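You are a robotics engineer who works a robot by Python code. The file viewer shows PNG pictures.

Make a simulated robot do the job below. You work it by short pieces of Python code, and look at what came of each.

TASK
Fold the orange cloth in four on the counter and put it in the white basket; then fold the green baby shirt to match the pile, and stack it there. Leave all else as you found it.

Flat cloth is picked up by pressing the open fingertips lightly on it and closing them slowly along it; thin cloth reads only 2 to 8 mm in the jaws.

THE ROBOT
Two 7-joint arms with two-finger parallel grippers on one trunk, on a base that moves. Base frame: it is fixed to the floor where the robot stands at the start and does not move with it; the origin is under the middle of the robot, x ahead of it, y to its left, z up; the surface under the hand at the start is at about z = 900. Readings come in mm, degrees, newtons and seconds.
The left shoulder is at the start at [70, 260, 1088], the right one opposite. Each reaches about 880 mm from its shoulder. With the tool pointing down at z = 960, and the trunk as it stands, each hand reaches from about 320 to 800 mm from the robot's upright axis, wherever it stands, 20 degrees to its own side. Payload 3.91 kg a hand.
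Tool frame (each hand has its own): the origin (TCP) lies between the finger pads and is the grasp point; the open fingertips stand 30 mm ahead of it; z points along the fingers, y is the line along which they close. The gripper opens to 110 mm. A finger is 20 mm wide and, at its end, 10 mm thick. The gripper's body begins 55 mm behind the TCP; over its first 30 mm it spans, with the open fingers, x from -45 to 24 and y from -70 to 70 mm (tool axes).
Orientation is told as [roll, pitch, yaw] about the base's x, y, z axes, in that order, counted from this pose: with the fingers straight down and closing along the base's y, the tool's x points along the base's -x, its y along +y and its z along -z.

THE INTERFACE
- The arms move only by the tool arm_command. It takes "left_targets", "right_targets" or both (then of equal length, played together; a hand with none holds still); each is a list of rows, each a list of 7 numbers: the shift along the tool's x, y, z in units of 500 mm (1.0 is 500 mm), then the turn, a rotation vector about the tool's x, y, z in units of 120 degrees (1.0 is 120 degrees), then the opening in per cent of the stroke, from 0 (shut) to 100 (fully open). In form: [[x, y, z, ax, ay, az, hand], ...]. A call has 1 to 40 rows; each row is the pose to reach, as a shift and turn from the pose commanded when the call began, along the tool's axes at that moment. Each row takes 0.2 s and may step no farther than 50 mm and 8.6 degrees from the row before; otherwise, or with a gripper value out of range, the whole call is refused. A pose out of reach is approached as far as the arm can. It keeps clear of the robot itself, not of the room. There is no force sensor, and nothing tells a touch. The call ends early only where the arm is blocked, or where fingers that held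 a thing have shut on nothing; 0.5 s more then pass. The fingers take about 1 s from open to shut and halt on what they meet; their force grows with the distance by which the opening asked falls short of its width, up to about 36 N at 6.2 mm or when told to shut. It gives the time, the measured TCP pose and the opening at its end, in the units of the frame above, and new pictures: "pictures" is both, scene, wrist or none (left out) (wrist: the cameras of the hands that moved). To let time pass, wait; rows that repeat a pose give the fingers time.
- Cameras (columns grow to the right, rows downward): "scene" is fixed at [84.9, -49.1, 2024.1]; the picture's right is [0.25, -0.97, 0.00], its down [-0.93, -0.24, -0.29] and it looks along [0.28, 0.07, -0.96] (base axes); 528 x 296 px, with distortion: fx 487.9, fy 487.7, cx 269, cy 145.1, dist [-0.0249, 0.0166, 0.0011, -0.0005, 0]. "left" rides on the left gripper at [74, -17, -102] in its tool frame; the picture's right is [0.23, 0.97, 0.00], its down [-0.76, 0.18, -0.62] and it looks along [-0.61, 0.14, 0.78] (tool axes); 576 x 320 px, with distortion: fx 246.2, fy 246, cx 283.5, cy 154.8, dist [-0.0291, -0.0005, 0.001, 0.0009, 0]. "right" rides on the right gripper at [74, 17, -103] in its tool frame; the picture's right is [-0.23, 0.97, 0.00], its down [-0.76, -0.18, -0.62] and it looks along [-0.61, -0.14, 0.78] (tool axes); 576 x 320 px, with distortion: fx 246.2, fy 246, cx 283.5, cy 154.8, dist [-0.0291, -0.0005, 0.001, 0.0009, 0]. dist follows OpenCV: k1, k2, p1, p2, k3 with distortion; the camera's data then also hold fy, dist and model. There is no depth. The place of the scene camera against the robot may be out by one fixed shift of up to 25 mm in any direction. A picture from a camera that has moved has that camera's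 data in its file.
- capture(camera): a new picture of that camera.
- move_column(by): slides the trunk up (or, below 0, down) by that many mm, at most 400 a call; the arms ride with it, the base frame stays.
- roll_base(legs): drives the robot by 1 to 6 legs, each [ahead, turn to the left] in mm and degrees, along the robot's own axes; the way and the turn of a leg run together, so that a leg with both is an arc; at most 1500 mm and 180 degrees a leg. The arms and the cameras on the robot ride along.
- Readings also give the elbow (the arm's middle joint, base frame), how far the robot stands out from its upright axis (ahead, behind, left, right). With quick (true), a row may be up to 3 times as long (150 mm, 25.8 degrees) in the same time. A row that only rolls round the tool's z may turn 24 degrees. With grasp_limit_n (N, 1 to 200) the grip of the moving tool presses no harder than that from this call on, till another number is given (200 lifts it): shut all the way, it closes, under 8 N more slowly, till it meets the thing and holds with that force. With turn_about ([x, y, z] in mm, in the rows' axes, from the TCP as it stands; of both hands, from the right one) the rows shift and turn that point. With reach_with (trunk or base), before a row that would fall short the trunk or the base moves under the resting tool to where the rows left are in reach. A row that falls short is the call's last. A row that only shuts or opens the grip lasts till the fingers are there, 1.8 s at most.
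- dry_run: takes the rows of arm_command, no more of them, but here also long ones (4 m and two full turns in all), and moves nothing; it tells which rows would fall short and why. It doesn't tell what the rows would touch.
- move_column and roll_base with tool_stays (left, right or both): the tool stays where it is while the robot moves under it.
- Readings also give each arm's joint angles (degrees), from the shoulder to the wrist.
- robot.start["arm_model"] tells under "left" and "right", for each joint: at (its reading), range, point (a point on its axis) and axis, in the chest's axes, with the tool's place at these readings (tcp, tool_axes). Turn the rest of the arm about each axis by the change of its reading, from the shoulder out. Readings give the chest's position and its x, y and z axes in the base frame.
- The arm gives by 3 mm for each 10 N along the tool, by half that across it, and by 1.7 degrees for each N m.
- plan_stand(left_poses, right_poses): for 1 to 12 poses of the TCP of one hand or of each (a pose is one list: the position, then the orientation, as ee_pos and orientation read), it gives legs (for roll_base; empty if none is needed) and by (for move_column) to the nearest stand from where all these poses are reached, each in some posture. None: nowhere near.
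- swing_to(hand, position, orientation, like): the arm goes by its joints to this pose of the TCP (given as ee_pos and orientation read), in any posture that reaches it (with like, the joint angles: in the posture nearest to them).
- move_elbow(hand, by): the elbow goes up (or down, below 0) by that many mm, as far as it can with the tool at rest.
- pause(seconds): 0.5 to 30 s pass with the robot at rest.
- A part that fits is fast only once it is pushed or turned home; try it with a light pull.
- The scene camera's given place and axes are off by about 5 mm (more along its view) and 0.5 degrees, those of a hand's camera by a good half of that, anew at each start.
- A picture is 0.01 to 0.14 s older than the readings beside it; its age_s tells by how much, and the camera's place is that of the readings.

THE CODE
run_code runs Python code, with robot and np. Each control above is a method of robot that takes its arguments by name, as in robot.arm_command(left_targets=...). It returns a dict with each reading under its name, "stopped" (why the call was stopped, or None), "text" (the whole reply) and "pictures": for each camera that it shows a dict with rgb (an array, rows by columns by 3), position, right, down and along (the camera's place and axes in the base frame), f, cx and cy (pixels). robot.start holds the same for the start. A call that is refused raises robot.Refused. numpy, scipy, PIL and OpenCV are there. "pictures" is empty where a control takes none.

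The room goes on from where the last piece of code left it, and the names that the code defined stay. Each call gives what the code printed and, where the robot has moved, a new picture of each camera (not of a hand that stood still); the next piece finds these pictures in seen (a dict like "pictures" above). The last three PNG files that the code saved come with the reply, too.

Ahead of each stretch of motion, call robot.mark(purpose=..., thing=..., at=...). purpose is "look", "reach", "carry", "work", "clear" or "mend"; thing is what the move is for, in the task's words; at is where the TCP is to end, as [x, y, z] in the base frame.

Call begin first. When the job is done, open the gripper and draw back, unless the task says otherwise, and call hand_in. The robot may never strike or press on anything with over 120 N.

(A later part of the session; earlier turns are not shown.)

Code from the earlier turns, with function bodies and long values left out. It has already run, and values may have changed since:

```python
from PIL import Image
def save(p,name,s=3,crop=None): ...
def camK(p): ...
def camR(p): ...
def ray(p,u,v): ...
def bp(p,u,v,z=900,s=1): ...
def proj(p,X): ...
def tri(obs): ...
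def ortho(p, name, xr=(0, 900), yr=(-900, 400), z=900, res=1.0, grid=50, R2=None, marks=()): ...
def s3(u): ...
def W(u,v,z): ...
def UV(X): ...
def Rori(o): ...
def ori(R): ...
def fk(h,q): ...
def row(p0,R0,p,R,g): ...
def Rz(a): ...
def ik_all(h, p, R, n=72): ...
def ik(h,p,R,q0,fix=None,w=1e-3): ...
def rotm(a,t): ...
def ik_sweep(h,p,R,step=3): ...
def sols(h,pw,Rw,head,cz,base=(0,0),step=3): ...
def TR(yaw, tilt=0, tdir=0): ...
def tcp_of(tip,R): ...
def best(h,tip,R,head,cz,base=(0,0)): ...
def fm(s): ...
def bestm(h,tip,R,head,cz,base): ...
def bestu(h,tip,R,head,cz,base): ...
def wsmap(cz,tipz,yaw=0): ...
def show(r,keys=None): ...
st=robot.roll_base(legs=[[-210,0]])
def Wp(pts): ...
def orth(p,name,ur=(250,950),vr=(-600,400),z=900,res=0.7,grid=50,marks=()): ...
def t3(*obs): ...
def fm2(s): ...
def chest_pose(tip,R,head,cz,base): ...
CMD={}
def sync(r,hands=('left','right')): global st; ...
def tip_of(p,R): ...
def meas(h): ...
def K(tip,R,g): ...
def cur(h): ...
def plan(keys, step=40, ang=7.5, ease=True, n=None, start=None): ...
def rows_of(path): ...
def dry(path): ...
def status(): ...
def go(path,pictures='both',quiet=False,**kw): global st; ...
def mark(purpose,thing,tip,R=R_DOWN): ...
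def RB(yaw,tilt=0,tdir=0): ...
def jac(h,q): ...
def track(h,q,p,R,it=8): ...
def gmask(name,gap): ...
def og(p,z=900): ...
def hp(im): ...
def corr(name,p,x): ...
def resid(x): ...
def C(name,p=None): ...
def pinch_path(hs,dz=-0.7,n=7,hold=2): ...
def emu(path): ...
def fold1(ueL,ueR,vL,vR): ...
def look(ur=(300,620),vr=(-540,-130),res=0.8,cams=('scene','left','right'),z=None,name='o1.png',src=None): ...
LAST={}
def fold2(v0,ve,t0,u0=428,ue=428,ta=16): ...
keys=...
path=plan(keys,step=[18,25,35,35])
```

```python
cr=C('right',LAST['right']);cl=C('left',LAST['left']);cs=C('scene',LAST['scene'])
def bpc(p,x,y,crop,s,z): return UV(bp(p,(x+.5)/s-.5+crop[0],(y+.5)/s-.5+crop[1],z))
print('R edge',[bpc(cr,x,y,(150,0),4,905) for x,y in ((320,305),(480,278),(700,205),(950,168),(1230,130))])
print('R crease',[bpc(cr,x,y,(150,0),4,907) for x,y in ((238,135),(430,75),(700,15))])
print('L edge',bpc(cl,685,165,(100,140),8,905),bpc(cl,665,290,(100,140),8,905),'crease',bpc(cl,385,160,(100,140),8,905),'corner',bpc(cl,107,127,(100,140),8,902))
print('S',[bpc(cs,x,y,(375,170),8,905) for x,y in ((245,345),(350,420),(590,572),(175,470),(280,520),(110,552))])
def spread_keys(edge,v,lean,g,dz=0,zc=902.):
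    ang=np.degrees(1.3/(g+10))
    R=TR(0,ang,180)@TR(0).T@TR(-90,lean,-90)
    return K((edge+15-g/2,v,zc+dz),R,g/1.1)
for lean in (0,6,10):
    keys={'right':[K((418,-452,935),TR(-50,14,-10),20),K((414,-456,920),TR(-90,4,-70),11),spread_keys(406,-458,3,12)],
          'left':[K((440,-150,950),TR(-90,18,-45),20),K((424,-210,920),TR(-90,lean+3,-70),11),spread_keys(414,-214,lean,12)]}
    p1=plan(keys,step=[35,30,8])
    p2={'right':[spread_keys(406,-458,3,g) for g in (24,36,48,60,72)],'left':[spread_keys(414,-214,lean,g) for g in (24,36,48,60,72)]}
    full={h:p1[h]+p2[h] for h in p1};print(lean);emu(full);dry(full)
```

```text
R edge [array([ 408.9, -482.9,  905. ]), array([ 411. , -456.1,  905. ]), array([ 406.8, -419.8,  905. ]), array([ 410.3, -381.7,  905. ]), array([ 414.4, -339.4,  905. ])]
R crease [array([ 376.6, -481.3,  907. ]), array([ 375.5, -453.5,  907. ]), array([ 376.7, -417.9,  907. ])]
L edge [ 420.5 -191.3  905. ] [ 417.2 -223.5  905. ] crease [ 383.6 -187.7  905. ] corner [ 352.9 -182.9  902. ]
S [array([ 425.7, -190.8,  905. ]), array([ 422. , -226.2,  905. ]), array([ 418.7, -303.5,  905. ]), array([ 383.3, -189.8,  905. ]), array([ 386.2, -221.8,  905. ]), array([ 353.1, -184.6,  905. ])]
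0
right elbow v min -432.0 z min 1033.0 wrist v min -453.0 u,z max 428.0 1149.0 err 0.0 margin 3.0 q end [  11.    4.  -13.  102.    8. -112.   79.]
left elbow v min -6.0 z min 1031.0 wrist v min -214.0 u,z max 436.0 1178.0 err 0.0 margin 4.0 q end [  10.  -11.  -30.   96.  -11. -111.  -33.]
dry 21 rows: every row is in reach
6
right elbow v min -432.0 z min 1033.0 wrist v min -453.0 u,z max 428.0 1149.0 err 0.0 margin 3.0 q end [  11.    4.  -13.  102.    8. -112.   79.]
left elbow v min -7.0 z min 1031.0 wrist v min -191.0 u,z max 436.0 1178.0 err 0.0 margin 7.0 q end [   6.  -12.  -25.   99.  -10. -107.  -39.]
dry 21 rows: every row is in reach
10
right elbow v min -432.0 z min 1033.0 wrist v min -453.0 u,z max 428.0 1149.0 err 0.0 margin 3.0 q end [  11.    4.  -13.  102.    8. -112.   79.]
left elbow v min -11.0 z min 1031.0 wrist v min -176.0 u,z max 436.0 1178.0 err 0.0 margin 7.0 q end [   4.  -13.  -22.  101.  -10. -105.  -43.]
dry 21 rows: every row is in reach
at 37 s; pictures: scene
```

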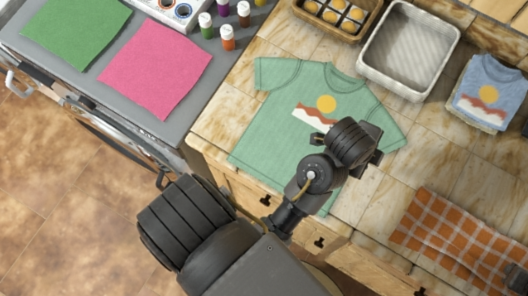

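```python
eR,eL=410,418
keys={'right':[K((420,-452,938),TR(-50,14,-10),18),K((418,-457,920),TR(-90,3,-80),12),spread_keys(eR,-459,3,13,zc=903)],
      'left':[K((445,-150,955),TR(-90,18,-45),18),K((427,-210,920),TR(-90,6,-80),12),spread_keys(eL,-213,3,13,zc=903)]}
path=plan(keys,step=[38,30,7]);dry(path)
mark('mend','orange cloth',(418,-459,903))
go(path)
def pair(name='p.png',crop=(130,0,450,215),s=2.5,src=None,cams=('left','right')):
    src=src or st['pictures']
    save(np.hstack([src[c]['rgb'][crop[1]:crop[3],crop[0]:crop[2]] for c in cams]),name,s)
pair()
```

```text
dry 17 rows: every row is in reach
t 42.0 stopped None base [-39.0, -109.2, -32.1] cz 1404.9
  left tip [ 426.8 -213.3  904.1] cmd [ 426.5 -213.   903. ] ori [-3.1, -2.8, -106.7] gap 11.9 q [  17   -7  -39   91   27 -110  -62] elbow [ 242.   20. 1054.]
  right tip [ 418.8 -459.2  903.5] cmd [ 418.5 -459.   903. ] ori [-3.2, -3.0, -106.8] gap 12.9 q [  17    3  -14   93    9 -112   79] elbow [ 130. -431. 1052.]
at 42 s; pictures: scene, right, left, p.png
```

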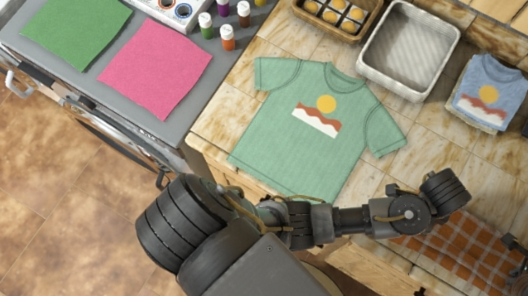

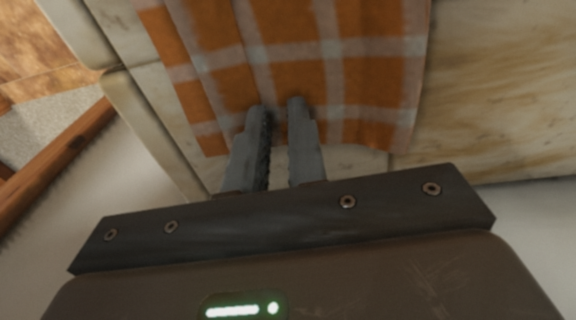

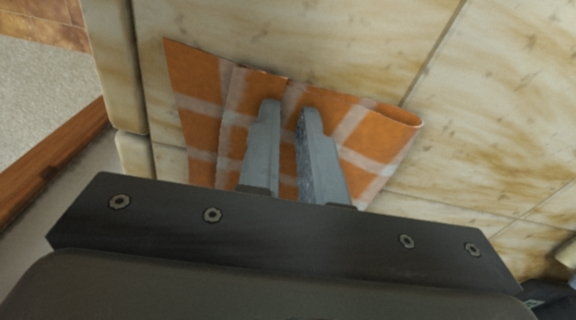

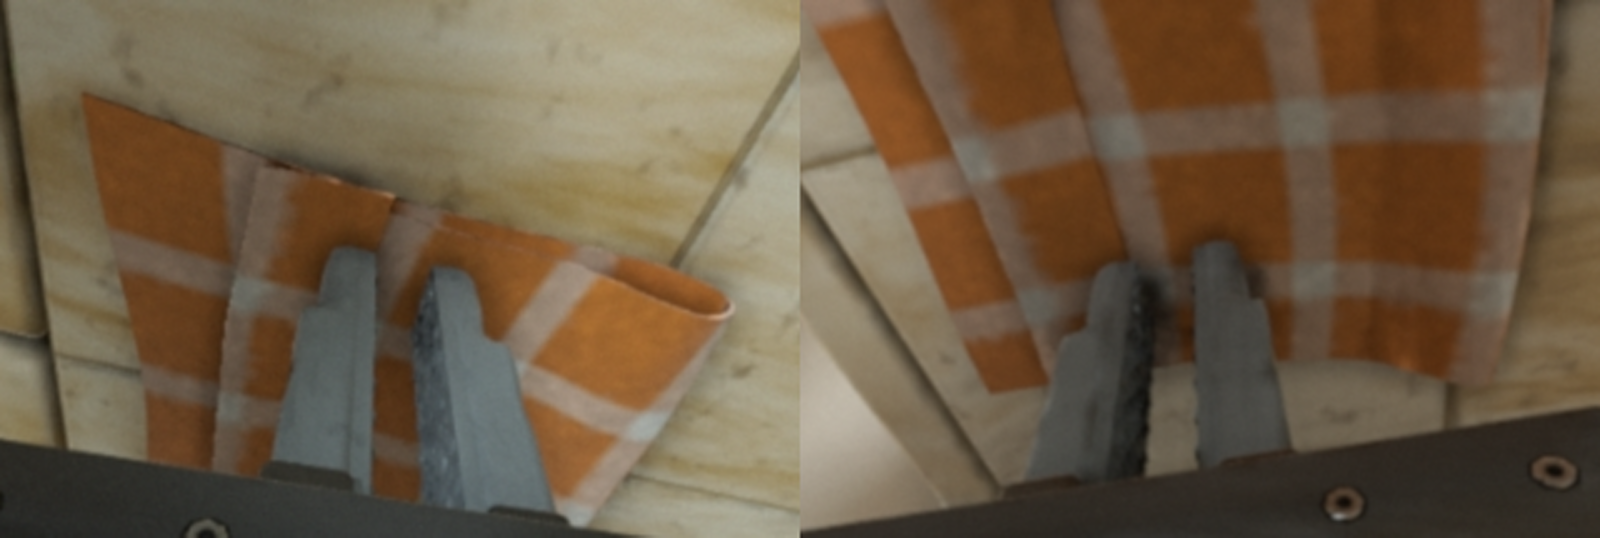

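```python
def spread_keys(edge,v,lean,g,zc=902.,dl=0.9):
    ang=np.degrees(dl/(g+10))
    R=TR(0,ang,180)@TR(0).T@TR(-90,lean,-90)
    return K((edge+15-g/2,v,zc),R,g/1.1)
gs=(13,19,25,31,37)
path={'right':[spread_keys(eR,-459,3,g,901.8) for g in gs],'left':[spread_keys(eL,-213,3,g,902.2) for g in gs]}
go(path);pair()
```

```text
t 43.4 stopped None base [-39.0, -109.3, -32.0] cz 1404.8
  left tip [ 415.4 -213.3  903.9] cmd [ 414.5 -213.   902.2] ori [-1.3, -3.1, -106.8] gap 37.0 q [  15   -6  -42   94   28 -109  -59] elbow [ 236.   29. 1050.]
  right tip [ 407.6 -459.1  903. ] cmd [ 406.5 -459.   901.8] ori [-1.0, -2.7, -106.9] gap 36.3 q [  14    3  -13   97    9 -111   78] elbow [ 112. -430. 1045.]
at 43 s; pictures: scene, right, left, p.png
```

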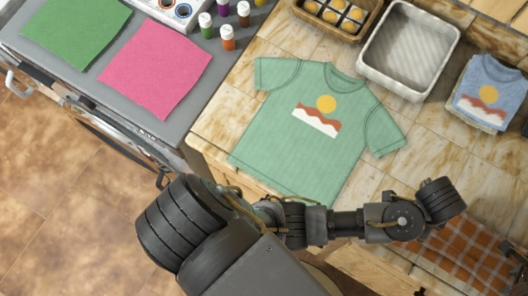

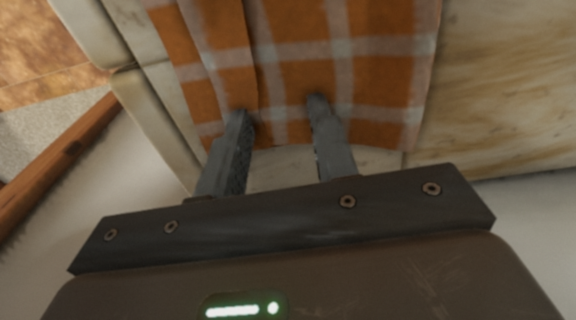

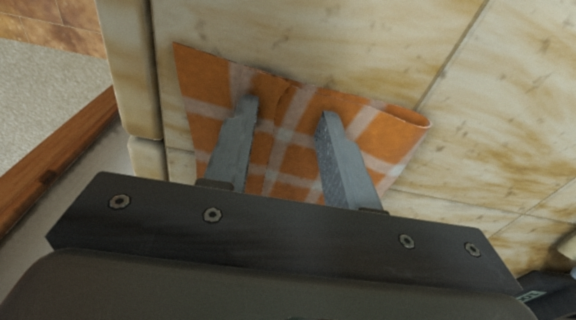

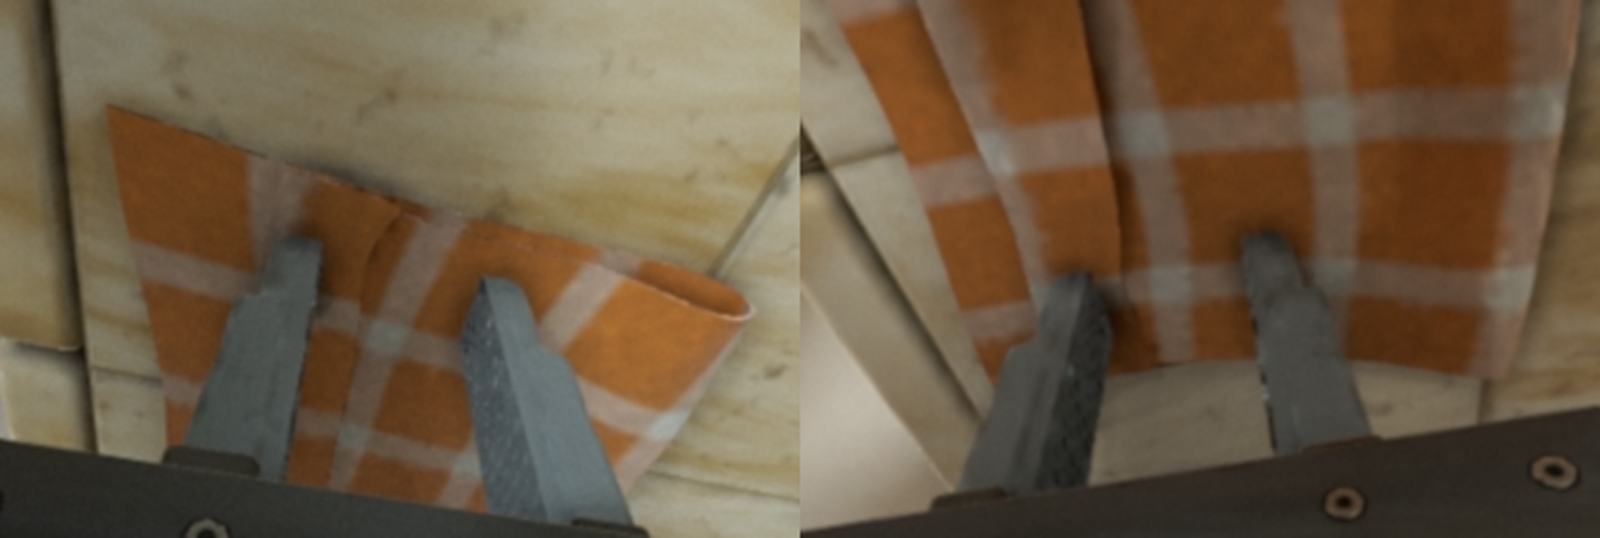

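```python
a=orth(C('left'),None,(330,520),(-300,-160),904,0.2,grid=10);b=orth(C('right'),None,(330,520),(-510,-380),904,0.2,grid=10)
Image.fromarray(np.hstack([a,b])).save('o1.png')
save(seen['scene'],'s.png',8,crop=(375,170,528,296))
pair(s=4,crop=(150,0,350,200),src=seen)
```

```text
at 43 s; pictures: o1.png, s.png, p.png
```

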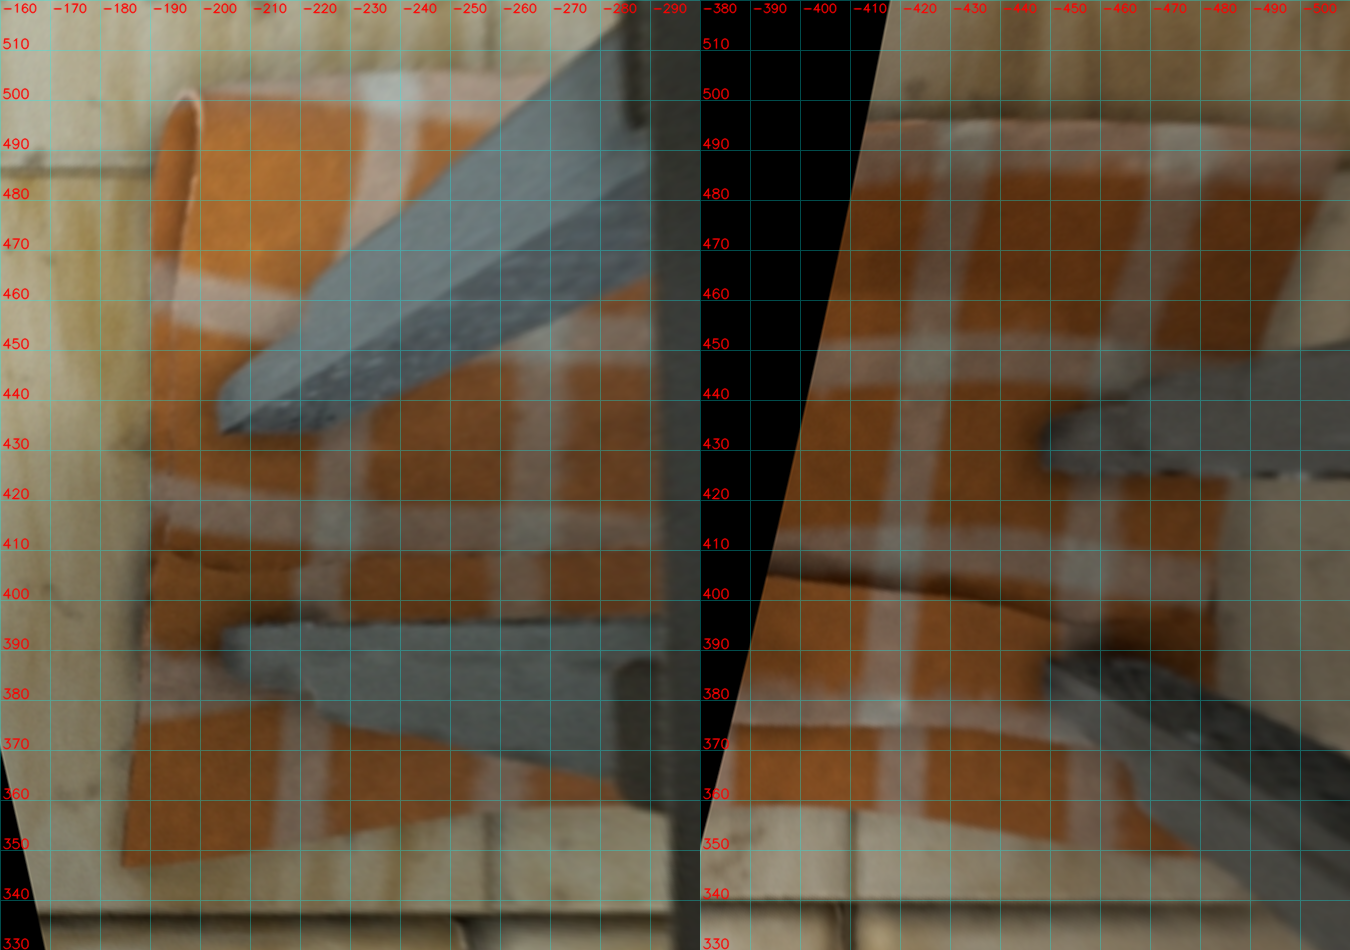

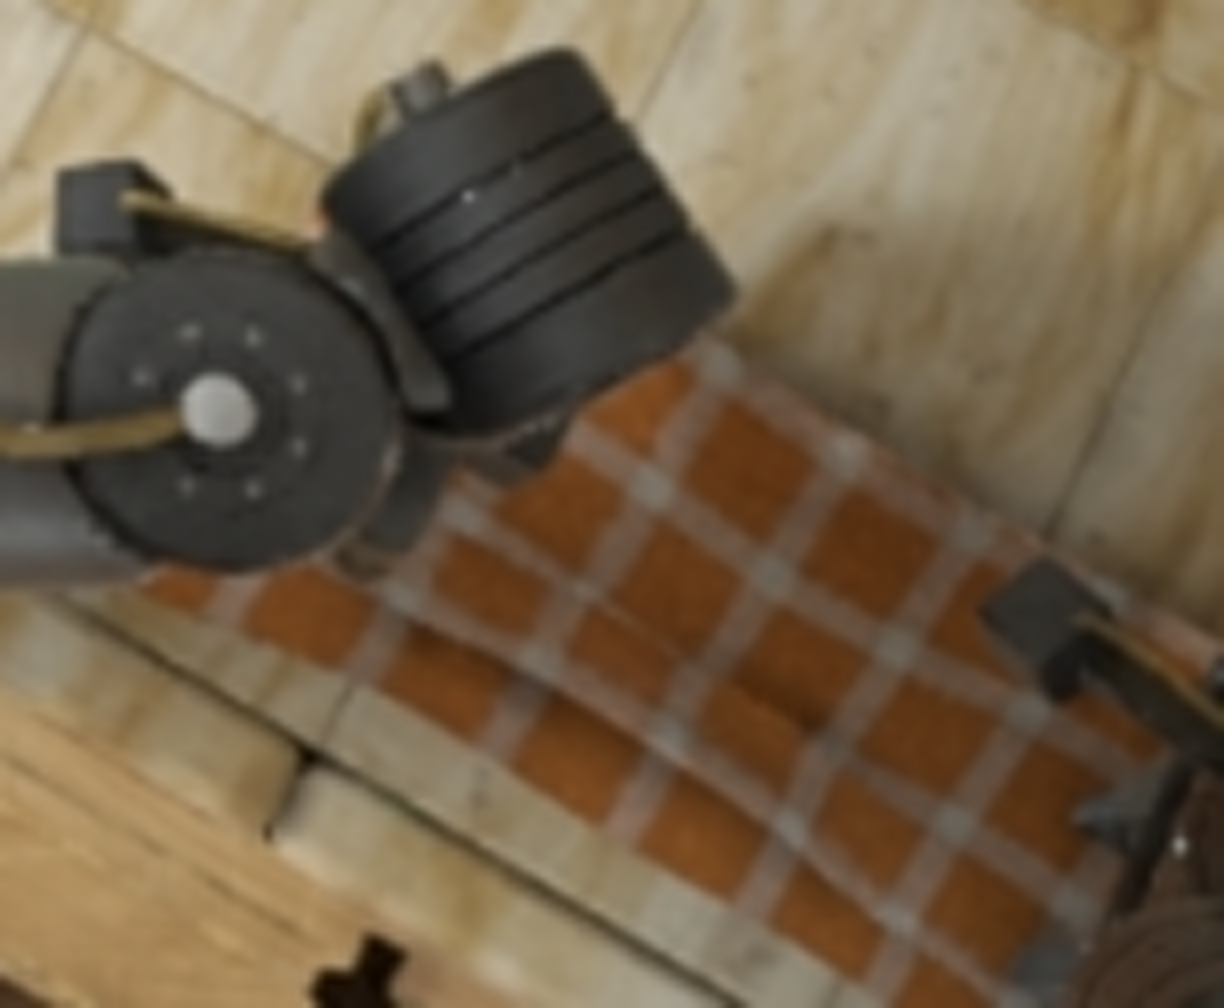

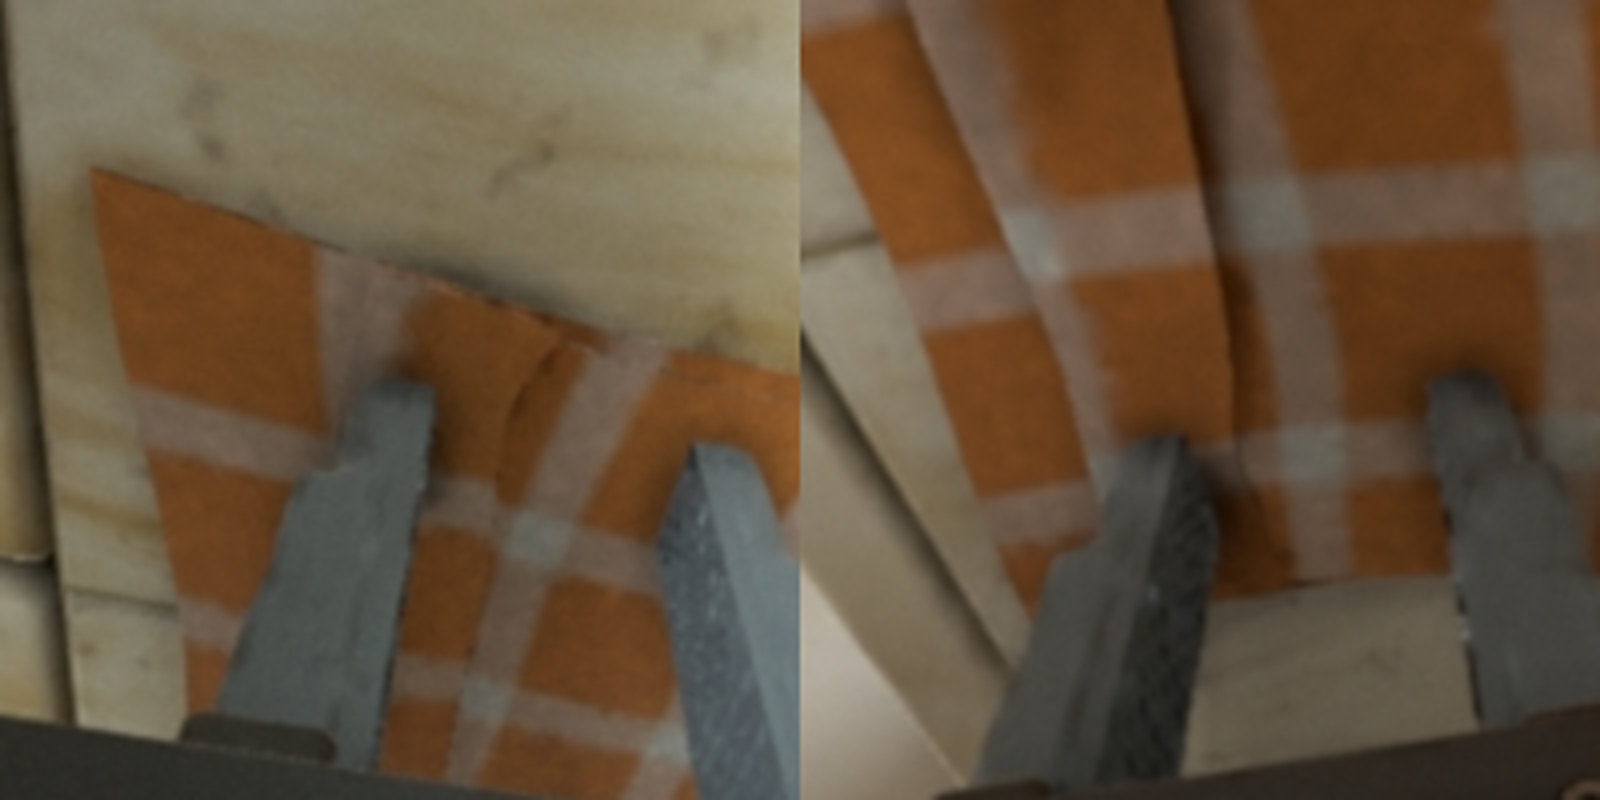

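```python
Rs=TR(-90,3,180)
keys={'right':[K((406,-457,915),TR(-90,3,-150),42),K((400,-410,916),Rs,55),K((398,-400,912),Rs,55)]}
path=plan(keys,step=[10,25,10]);dry(path)
mark('mend','orange cloth',(398,-400,912),Rs)
go(path)
save(st['pictures']['right'],'r.png',4,crop=(100,0,450,220));save(st['pictures']['scene'],'s.png',8,crop=(375,170,528,296))
orth(C('right',st['pictures']['right']),'o1.png',(330,520),(-510,-310),904,0.2,grid=10);
```

```text
dry 6 rows: right hand would fall short: row 4, 5 (row 4: joint 6 at its end (1 is at the shoulder); short by 17.0 mm and 1.0 degrees; another posture of the arm reaches the last pose; with reach_with the robot looks for a place from which the rows are in reach)
!! time: 44.7
left_ee_pos: [336.0, -324.4, 933.7]
left_orientation: [-1.3, -2.9, -106.8]
left_finger_gap: 37.0
left_joint angles: [15.4, -5.7, -41.9, 94.0, 27.5, -109.5, -58.8]
left_elbow: [235.0, -41.0, 1050.0]
right_ee_pos: [260.4, -528.8, 943.7]
right_orientation: [-2.8, -0.4, -106.9]
right_finger_gap: 59.4
right_joint angles: [13.7, -0.3, -12.0, 98.8, 4.5, -115.2, 82.4]
right_elbow: [-9.0, -425.0, 1045.0]
right hand out of reach, approached as far as the arm can: row 4 (row 4: joint 6 at its end (1 is at the shoulder); short by 17.0 mm and 1.0 degrees)
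right joints allow a turn about the tool
t 44.7 stopped None base [-39.1, -109.2, -32.1] cz 1405.1
  left tip [ 415.5 -213.5  903.7] cmd [ 414.5 -213.   902.2] ori [-1.3, -2.9, -106.8] gap 37.0 q [  15   -6  -42   94   28 -110  -59] elbow [ 237.   29. 1050.]
  right tip [ 402.2 -429.8  913.7] cmd [ 402.2 -429.8  913.7] ori [-2.8, -0.4, -106.9] gap 59.4 q [  14    0  -12   99    4 -115   82] elbow [ 116. -409. 1045.]
at 45 s; pictures: scene, right, r.png, s.png, o1.png
```

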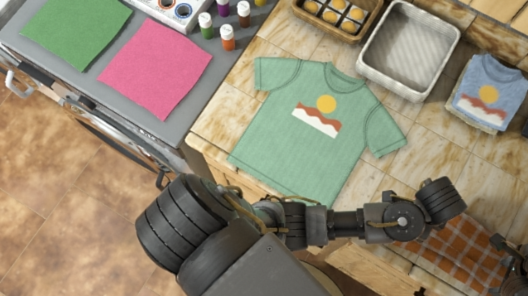

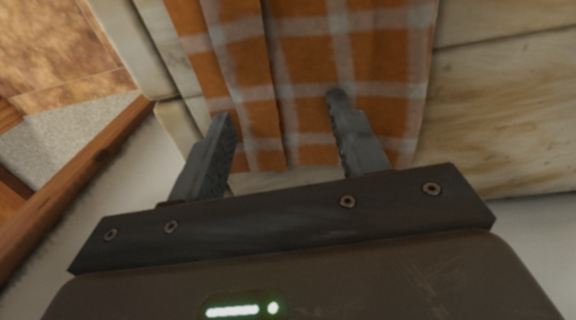

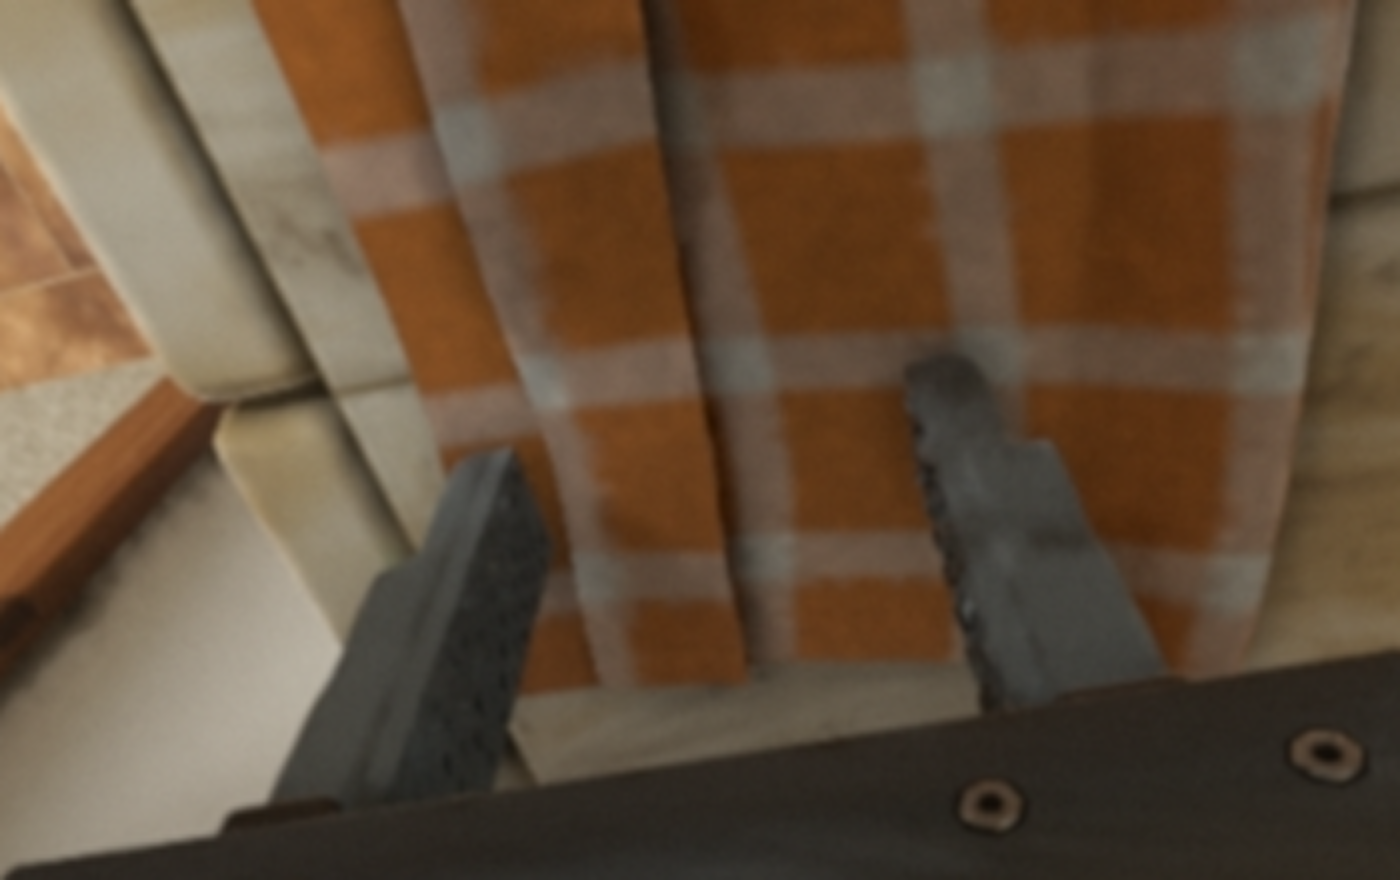

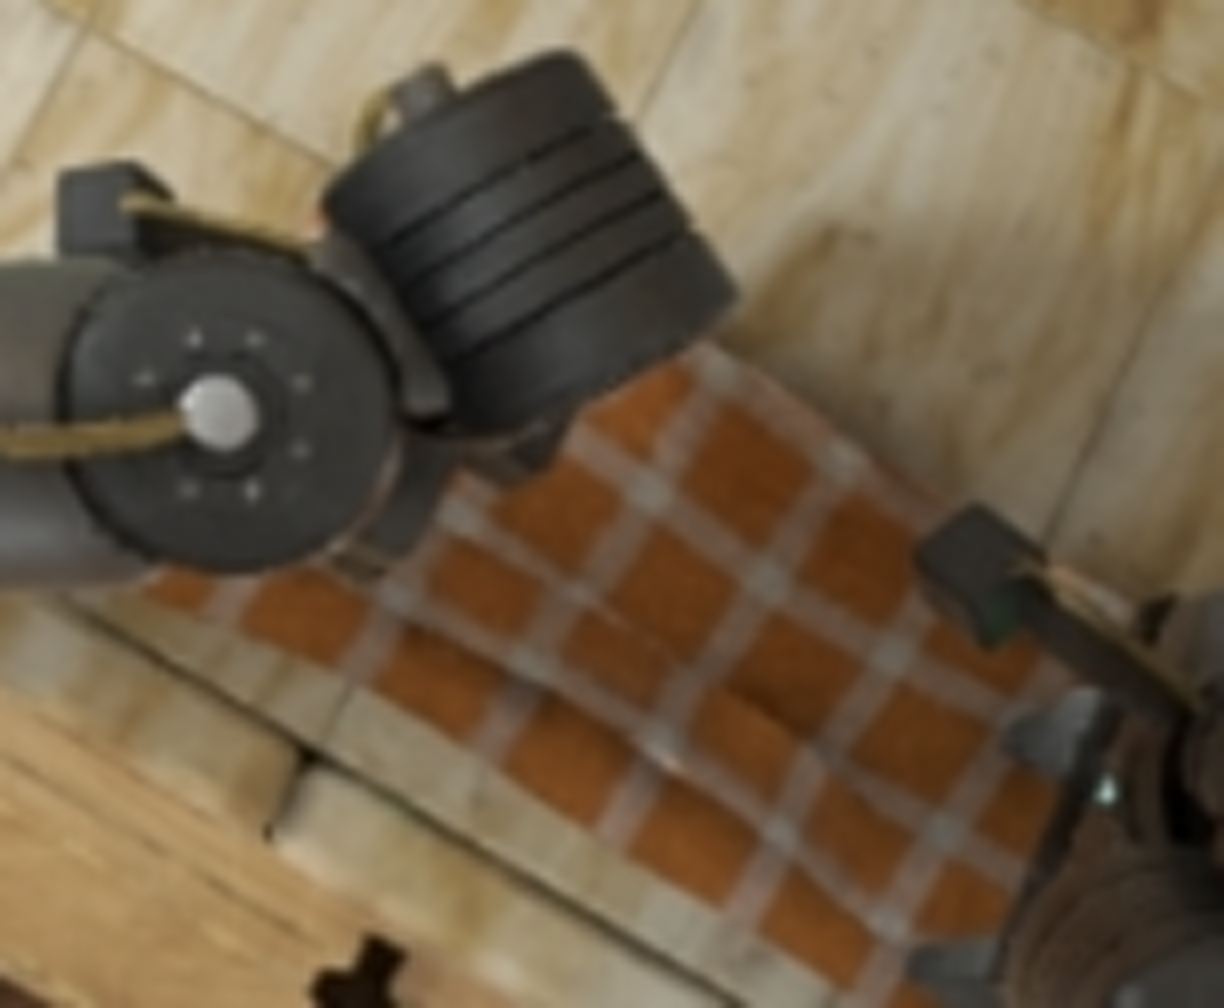

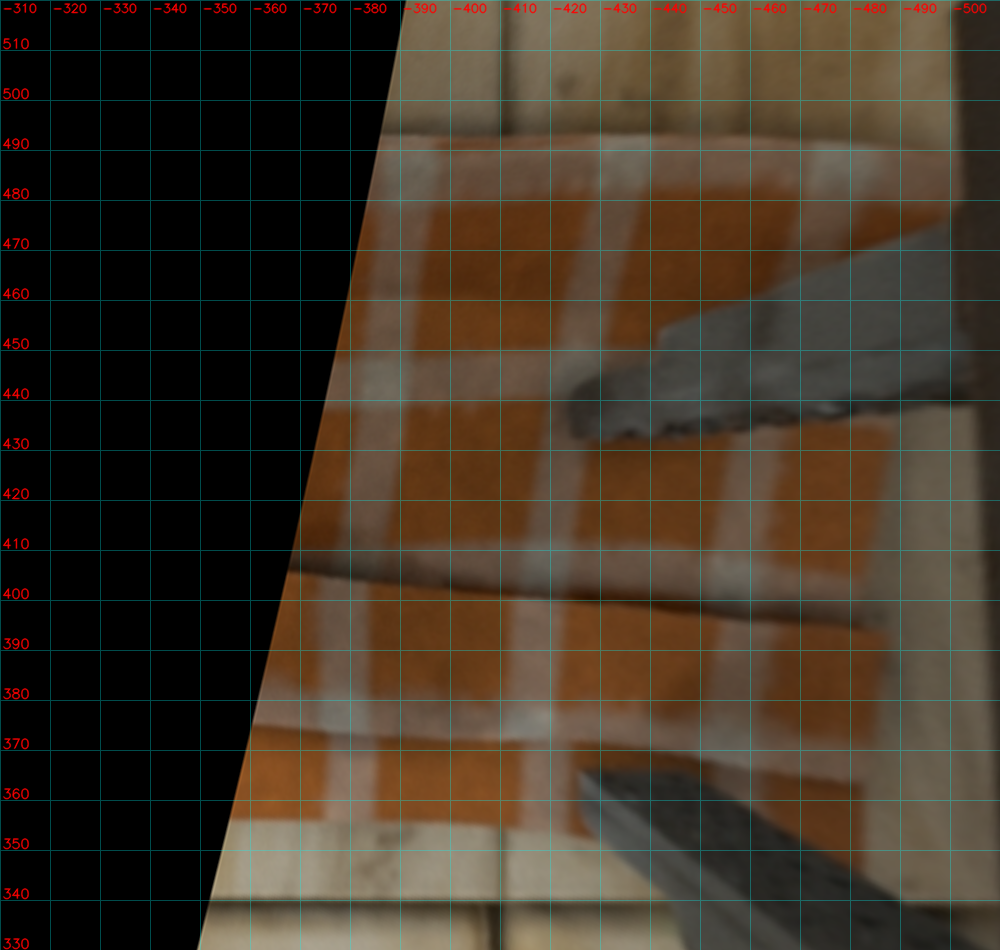

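```python
def ok(path):
    r=robot.dry_run(**rows_of(path));good='every row is in reach' in r['text']
    if not good: print('DRY:',r['text'])
    return good
def run(path,**kw):
    if not ok(path): raise RuntimeError('dry run failed')
    return go(path,**kw)
r=robot.move_column(by=24,tool_stays='both');sync(r);CMD['right'][2]=54;status();print(r['trunk travel left (down, up)'])
Rs=TR(-90,4,180)
def scoop(upad,v,zpad,g=48): return K((upad-g/2,v,zpad+g/2*np.sin(np.radians(4))),Rs,g/1.1)
keys={'right':[scoop(418,-432,904.2),scoop(404,-432,904.2),scoop(385,-432,904.2),scoop(362,-432,904.0)]}
path=plan(keys,step=[8,8,8,8]);emu(path);dry(path)
```

```text
t 45.8 stopped None base [-39.0, -109.2, -32.1] cz 1426.5
  left tip [ 415.4 -213.3  903.7] cmd [ 415.4 -213.3  903.7] ori [-1.3, -3.0, -106.9] gap 37.0 q [  14   -6  -41   91   29 -106  -61] elbow [ 229.   28. 1070.]
  right tip [ 402.3 -429.5  913.8] cmd [ 402.3 -429.5  913.8] ori [-2.6, -0.4, -106.9] gap 59.4 q [  13    0  -12   96    5 -111   82] elbow [ 110. -407. 1064.]
[-939.0, 1.0]
right elbow v min -407.0 z min 1051.0 wrist v min -432.0 u,z max 412.0 1130.0 err 0.0 margin 2.0 q end [   4.    2.  -11.  106.    5. -113.   81.]
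dry 10 rows: every row is in reach
at 46 s; pictures: scene
```

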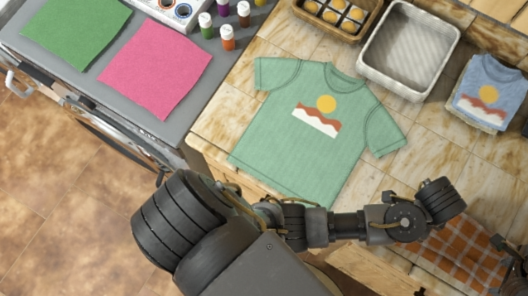

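```python
keys={'right':[scoop(418,-434,903.7),scoop(404,-434,903.6),scoop(378,-434,903.6)]}
path=plan(keys,step=[8,8,8]);mark('mend','orange cloth',(354,-434,905),Rs)
run(path)
save(st['pictures']['right'],'r.png',4,crop=(150,0,450,200))
```

```text
t 48.0 stopped None base [-39.0, -109.2, -32.1] cz 1426.4
  left tip [ 415.4 -213.3  903.7] cmd [ 415.4 -213.3  903.7] ori [-1.2, -3.0, -106.9] gap 37.0 q [  14   -6  -41   91   29 -106  -61] elbow [ 229.   28. 1070.]
  right tip [ 353.8 -434.2  905.6] cmd [ 354.  -434.   905.3] ori [-4.0, -0.1, -106.9] gap 48.5 q [   6    1  -11  103    6 -113   80] elbow [  68. -407. 1054.]
at 48 s; pictures: scene, right, r.png
```

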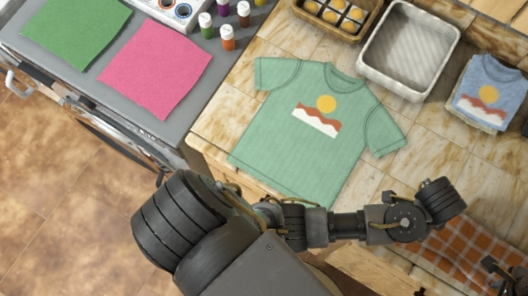

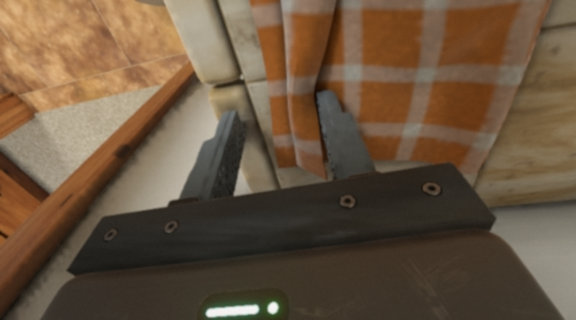

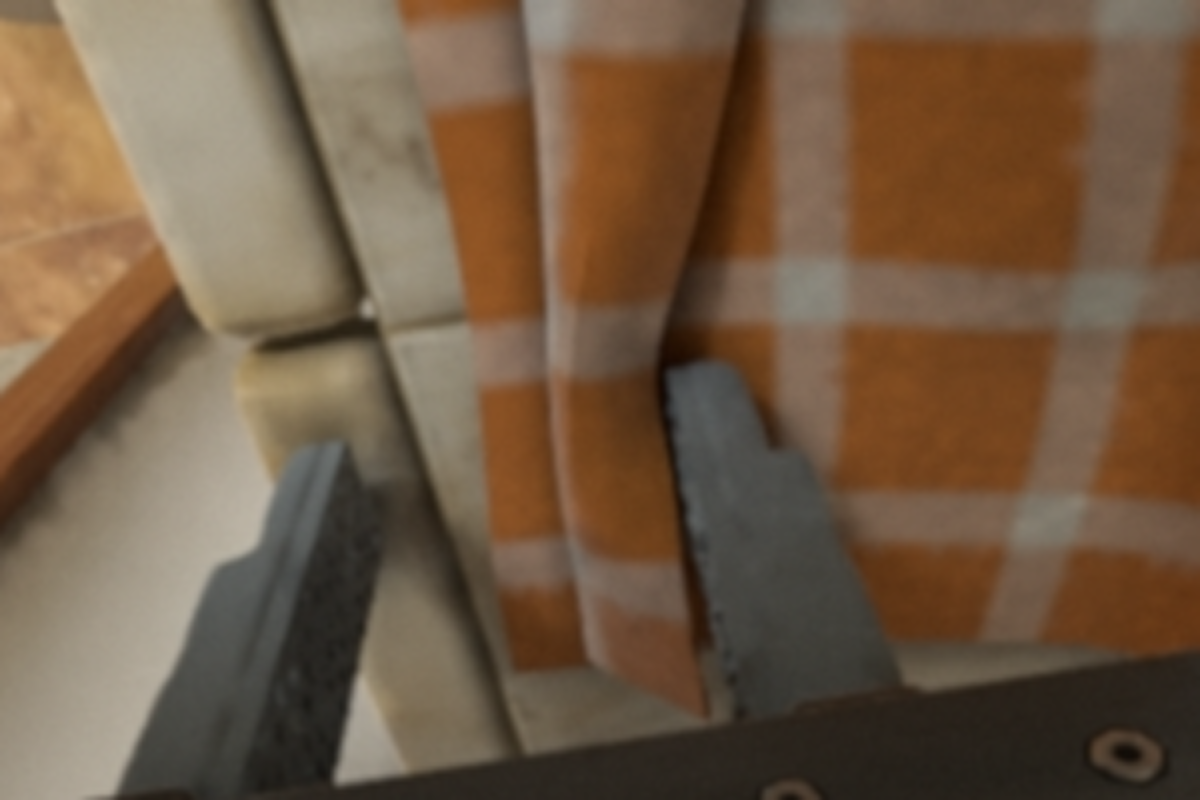

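```python
def scoop(upad,v,zpad,g=48,t=4,lean=0): return K((upad-g/2,v,zpad+g/2*np.sin(np.radians(t))),TR(0,t,180)@TR(0).T@TR(-90,lean,-90),g/1.1)
keys={'right':[scoop(368,-436,905.5,t=3),scoop(358,-438,910,t=1.5),scoop(346,-440,909,t=0),scoop(338,-442,906,t=0)]}
path=plan(keys,step=7);run(path)
save(st['pictures']['right'],'r.png',4,crop=(150,0,450,200));save(st['pictures']['scene'],'s.png',8,crop=(375,170,528,296))
```

```text
t 50.0 stopped None base [-39.0, -109.2, -32.1] cz 1426.4
  left tip [ 415.4 -213.3  903.7] cmd [ 415.4 -213.3  903.7] ori [-1.2, -3.0, -106.9] gap 37.0 q [  14   -6  -41   91   29 -106  -61] elbow [ 229.   28. 1070.]
  right tip [ 314.  -441.8  906.4] cmd [ 314. -442.  906.] ori [0.0, 0.0, -107.0] gap 48.5 q [  -2    2   -9  112    6 -110   78] elbow [  16. -403. 1048.]
at 50 s; pictures: scene, right, r.png, s.png
```

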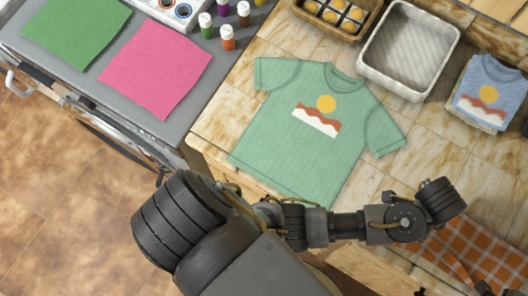

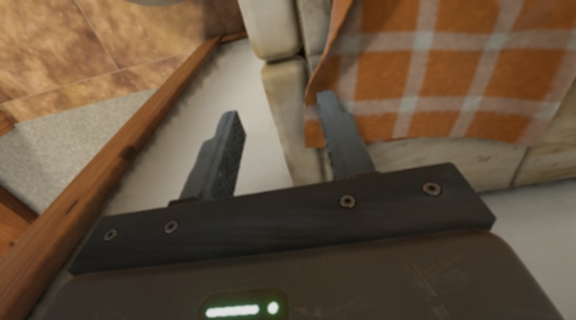

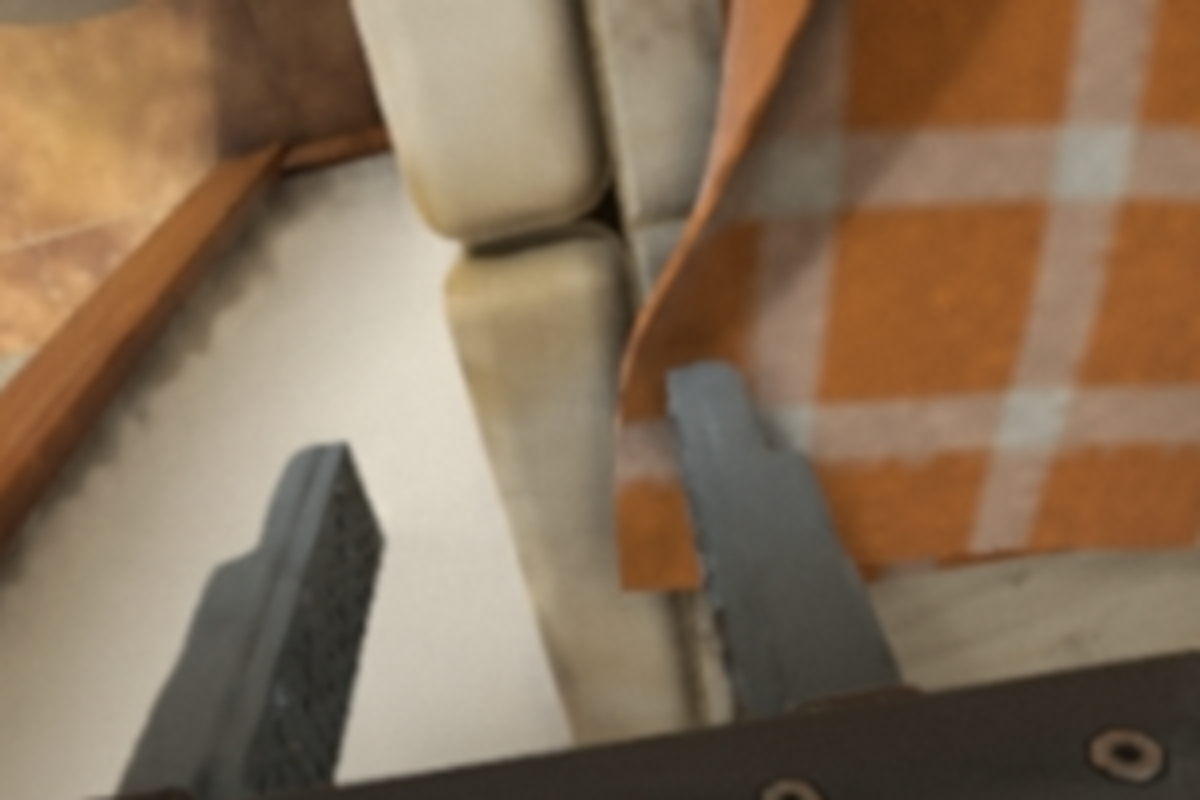

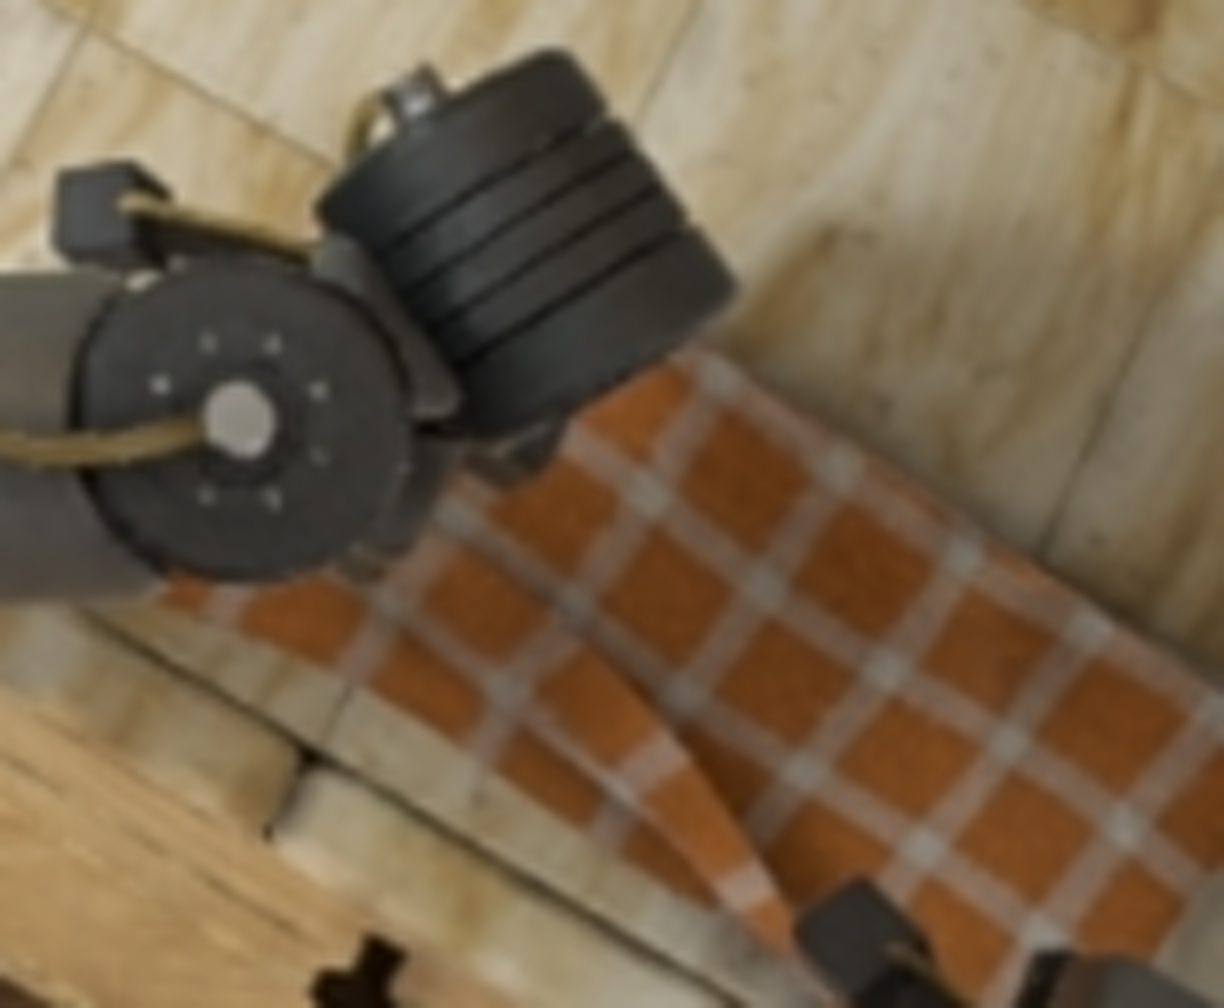

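```python
keys={'right':[scoop(342,-452,906,t=0.5,lean=1),scoop(344,-462,904.5,t=1.5,lean=3),scoop(344,-462,901.8,t=2.5,lean=3)],
      'left':[K((414,-215,917),TR(-90,5,-100),40),scoop(430,-250,921,t=2,lean=9),scoop(428,-272,912,t=3,lean=9)]}
path=plan(keys,step=[10,20,12]);emu(path)
mark('mend','orange cloth',(404,-272,914))
run(path)
pair();save(st['pictures']['scene'],'s.png',8,crop=(375,170,528,296))
orth(C('left',st['pictures']['left']),'o1.png',(320,520),(-370,-160),904,0.25,grid=10);
```

```text
right elbow v min -423.0 z min 1048.0 wrist v min -451.0 u,z max 330.0 1126.0 err 0.0 margin 4.0 q end [   1.    5.  -10.  109.    5. -111.   80.]
left elbow v min -17.0 z min 1069.0 wrist v min -238.0 u,z max 420.0 1139.0 err 0.0 margin 8.0 q end [  14.  -14.  -38.   86.   29. -101.  -64.]
DRY: left hand would fall short: row 5, 6, 7 (row 5: the arm would meet the robot's body; short by 12.0 mm and 1.0 degrees; another posture of the arm reaches the last pose; with reach_with the robot looks for a place from which the rows are in reach)
Traceback (most recent call last):
  File "code40", line 6, in <module>
    run(path)
    ~~~^^^^^^
  File "code37", line 7, in run
    if not ok(path): raise RuntimeError('dry run failed')
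                     ^^^^^^^^^^^^^^^^^^^^^^^^^^^^^^^^^^^^
RuntimeError: dry run failed
at 50 s; pictures: scene
```

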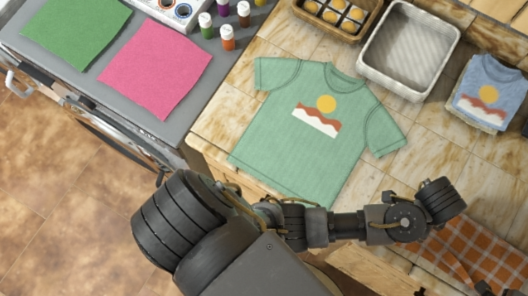

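```python
for lean,vv in ((0,-272),(3,-260),(0,-255),(-3,-265),(3,-245)):
    keys={'left':[K((414,-215,915),TR(-90,2,-100),40),scoop(430,(vv-215)/2,917,t=2,lean=lean),scoop(428,vv,906,t=3,lean=lean),scoop(400,vv,904,t=3,lean=lean),scoop(375,vv+10,907,t=2,lean=lean),scoop(355,-215,907,t=1,lean=lean)]}
    path=plan(keys,step=[10,20,12,12,12,12]);print(lean,vv);emu(path);dry(path)
```

```text
0 -272
left elbow v min -25.0 z min 1061.0 wrist v min -272.0 u,z max 419.0 1137.0 err 0.0 margin 4.0 q end [  12.   -2.  -58.   99.   31. -111.  -47.]
dry 16 rows: left hand would fall short: row 5, 6, 7, 8, 9, 10, 11, 14 (row 5: the arm would meet the robot's body; short by 15.0 mm and 0.0 degrees; another posture of the arm reaches the last pose; with reach_with the robot looks for a place from which the rows are in reach)
3 -260
left elbow v min -11.0 z min 1058.0 wrist v min -248.0 u,z max 419.0 1137.0 err 0.0 margin 7.0 q end [  10.   -1.  -55.  101.   31. -108.  -50.]
dry 14 rows: left hand would fall short: row 4, 5, 6, 7, 8, 9 (row 4: the arm would meet the robot's body; short by 8.0 mm and 0.0 degrees; another posture of the arm reaches the last pose; with reach_with the robot looks for a place from which the rows are in reach)
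0 -255
left elbow v min -10.0 z min 1061.0 wrist v min -255.0 u,z max 419.0 1138.0 err 0.0 margin 4.0 q end [  12.   -2.  -58.   99.   31. -111.  -47.]
dry 14 rows: left hand would fall short: row 5, 6, 7, 8, 13 (row 5: the arm would meet the robot's body; short by 10.0 mm and 0.0 degrees; another posture of the arm reaches the last pose; with reach_with the robot looks for a place from which the rows are in reach)
-3 -265
left elbow v min -23.0 z min 1065.0 wrist v min -277.0 u,z max 419.0 1137.0 err 0.0 margin 2.0 q end [  14.   -2.  -60.   98.   31. -113.  -45.]
dry 15 rows: left hand would fall short: row 5, 6, 7, 8, 9, 10, 12, 13, 14, 15 (row 5: the arm would meet the robot's body; short by 14.0 mm and 0.0 degrees; the last pose is in reach with the trunk moved by -50.0 mm; with reach_with the robot looks for a place from which the rows are in reach)
3 -245
left elbow v min 3.0 z min 1058.0 wrist v min -233.0 u,z max 419.0 1137.0 err 0.0 margin 7.0 q end [  10.   -2.  -55.  101.   31. -108.  -49.]
dry 12 rows: left hand would fall short: row 4 (row 4: the arm would meet the robot's body; short by 7.0 mm and 0.0 degrees; another posture of the arm reaches the last pose; with reach_with the robot looks for a place from which the rows are in reach)
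at 50 s; pictures: scene
```

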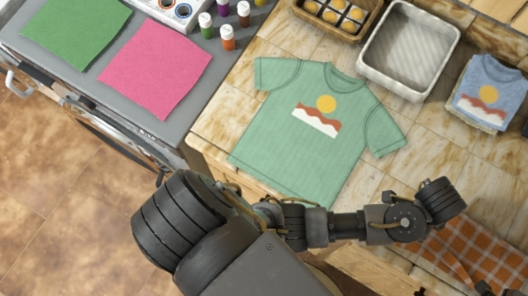

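```python
keys={'right':[scoop(343,-435,906,t=0),scoop(350,-400,906,t=0),scoop(356,-335,906,t=0)],
      'left':[K((416,-211,922),TR(-90,5,-70),36),K((440,-170,945),TR(-90,14,-50),36),K((470,-110,950),TR(-90,15,-45),36)]}
path=plan(keys,step=[12,22,22]);emu(path)
mark('mend','orange cloth',(332,-335,906))
run(path)
pair();save(st['pictures']['scene'],'s.png',8,crop=(375,170,528,296))
```

```text
right elbow v min -402.0 z min 1048.0 wrist v min -441.0 u,z max 332.0 1126.0 err 0.0 margin 5.0 q end [   1.    1.  -26.  109.    4. -110.   97.]
left elbow v min 31.0 z min 1054.0 wrist v min -200.0 u,z max 430.0 1163.0 err 0.0 margin 9.0 q end [   7.    3.  -29.  112.   31. -103.  -75.]
t 52.1 stopped None base [-39.0, -109.2, -32.1] cz 1428.4
  left tip [ 469.6 -109.3  948.5] cmd [ 470. -110.  950.] ori [10.9, -10.5, -108.0] gap 39.9 q [   6    3  -28  112   29 -102  -74] elbow [ 202.  103. 1055.]
  right tip [ 332.5 -334.4  906.2] cmd [ 332. -335.  906.] ori [0.0, -0.1, -107.0] gap 48.5 q [   1    1  -26  109    3 -110   98] elbow [  36. -387. 1051.]
at 52 s; pictures: scene, right, left, p.png, s.png
```

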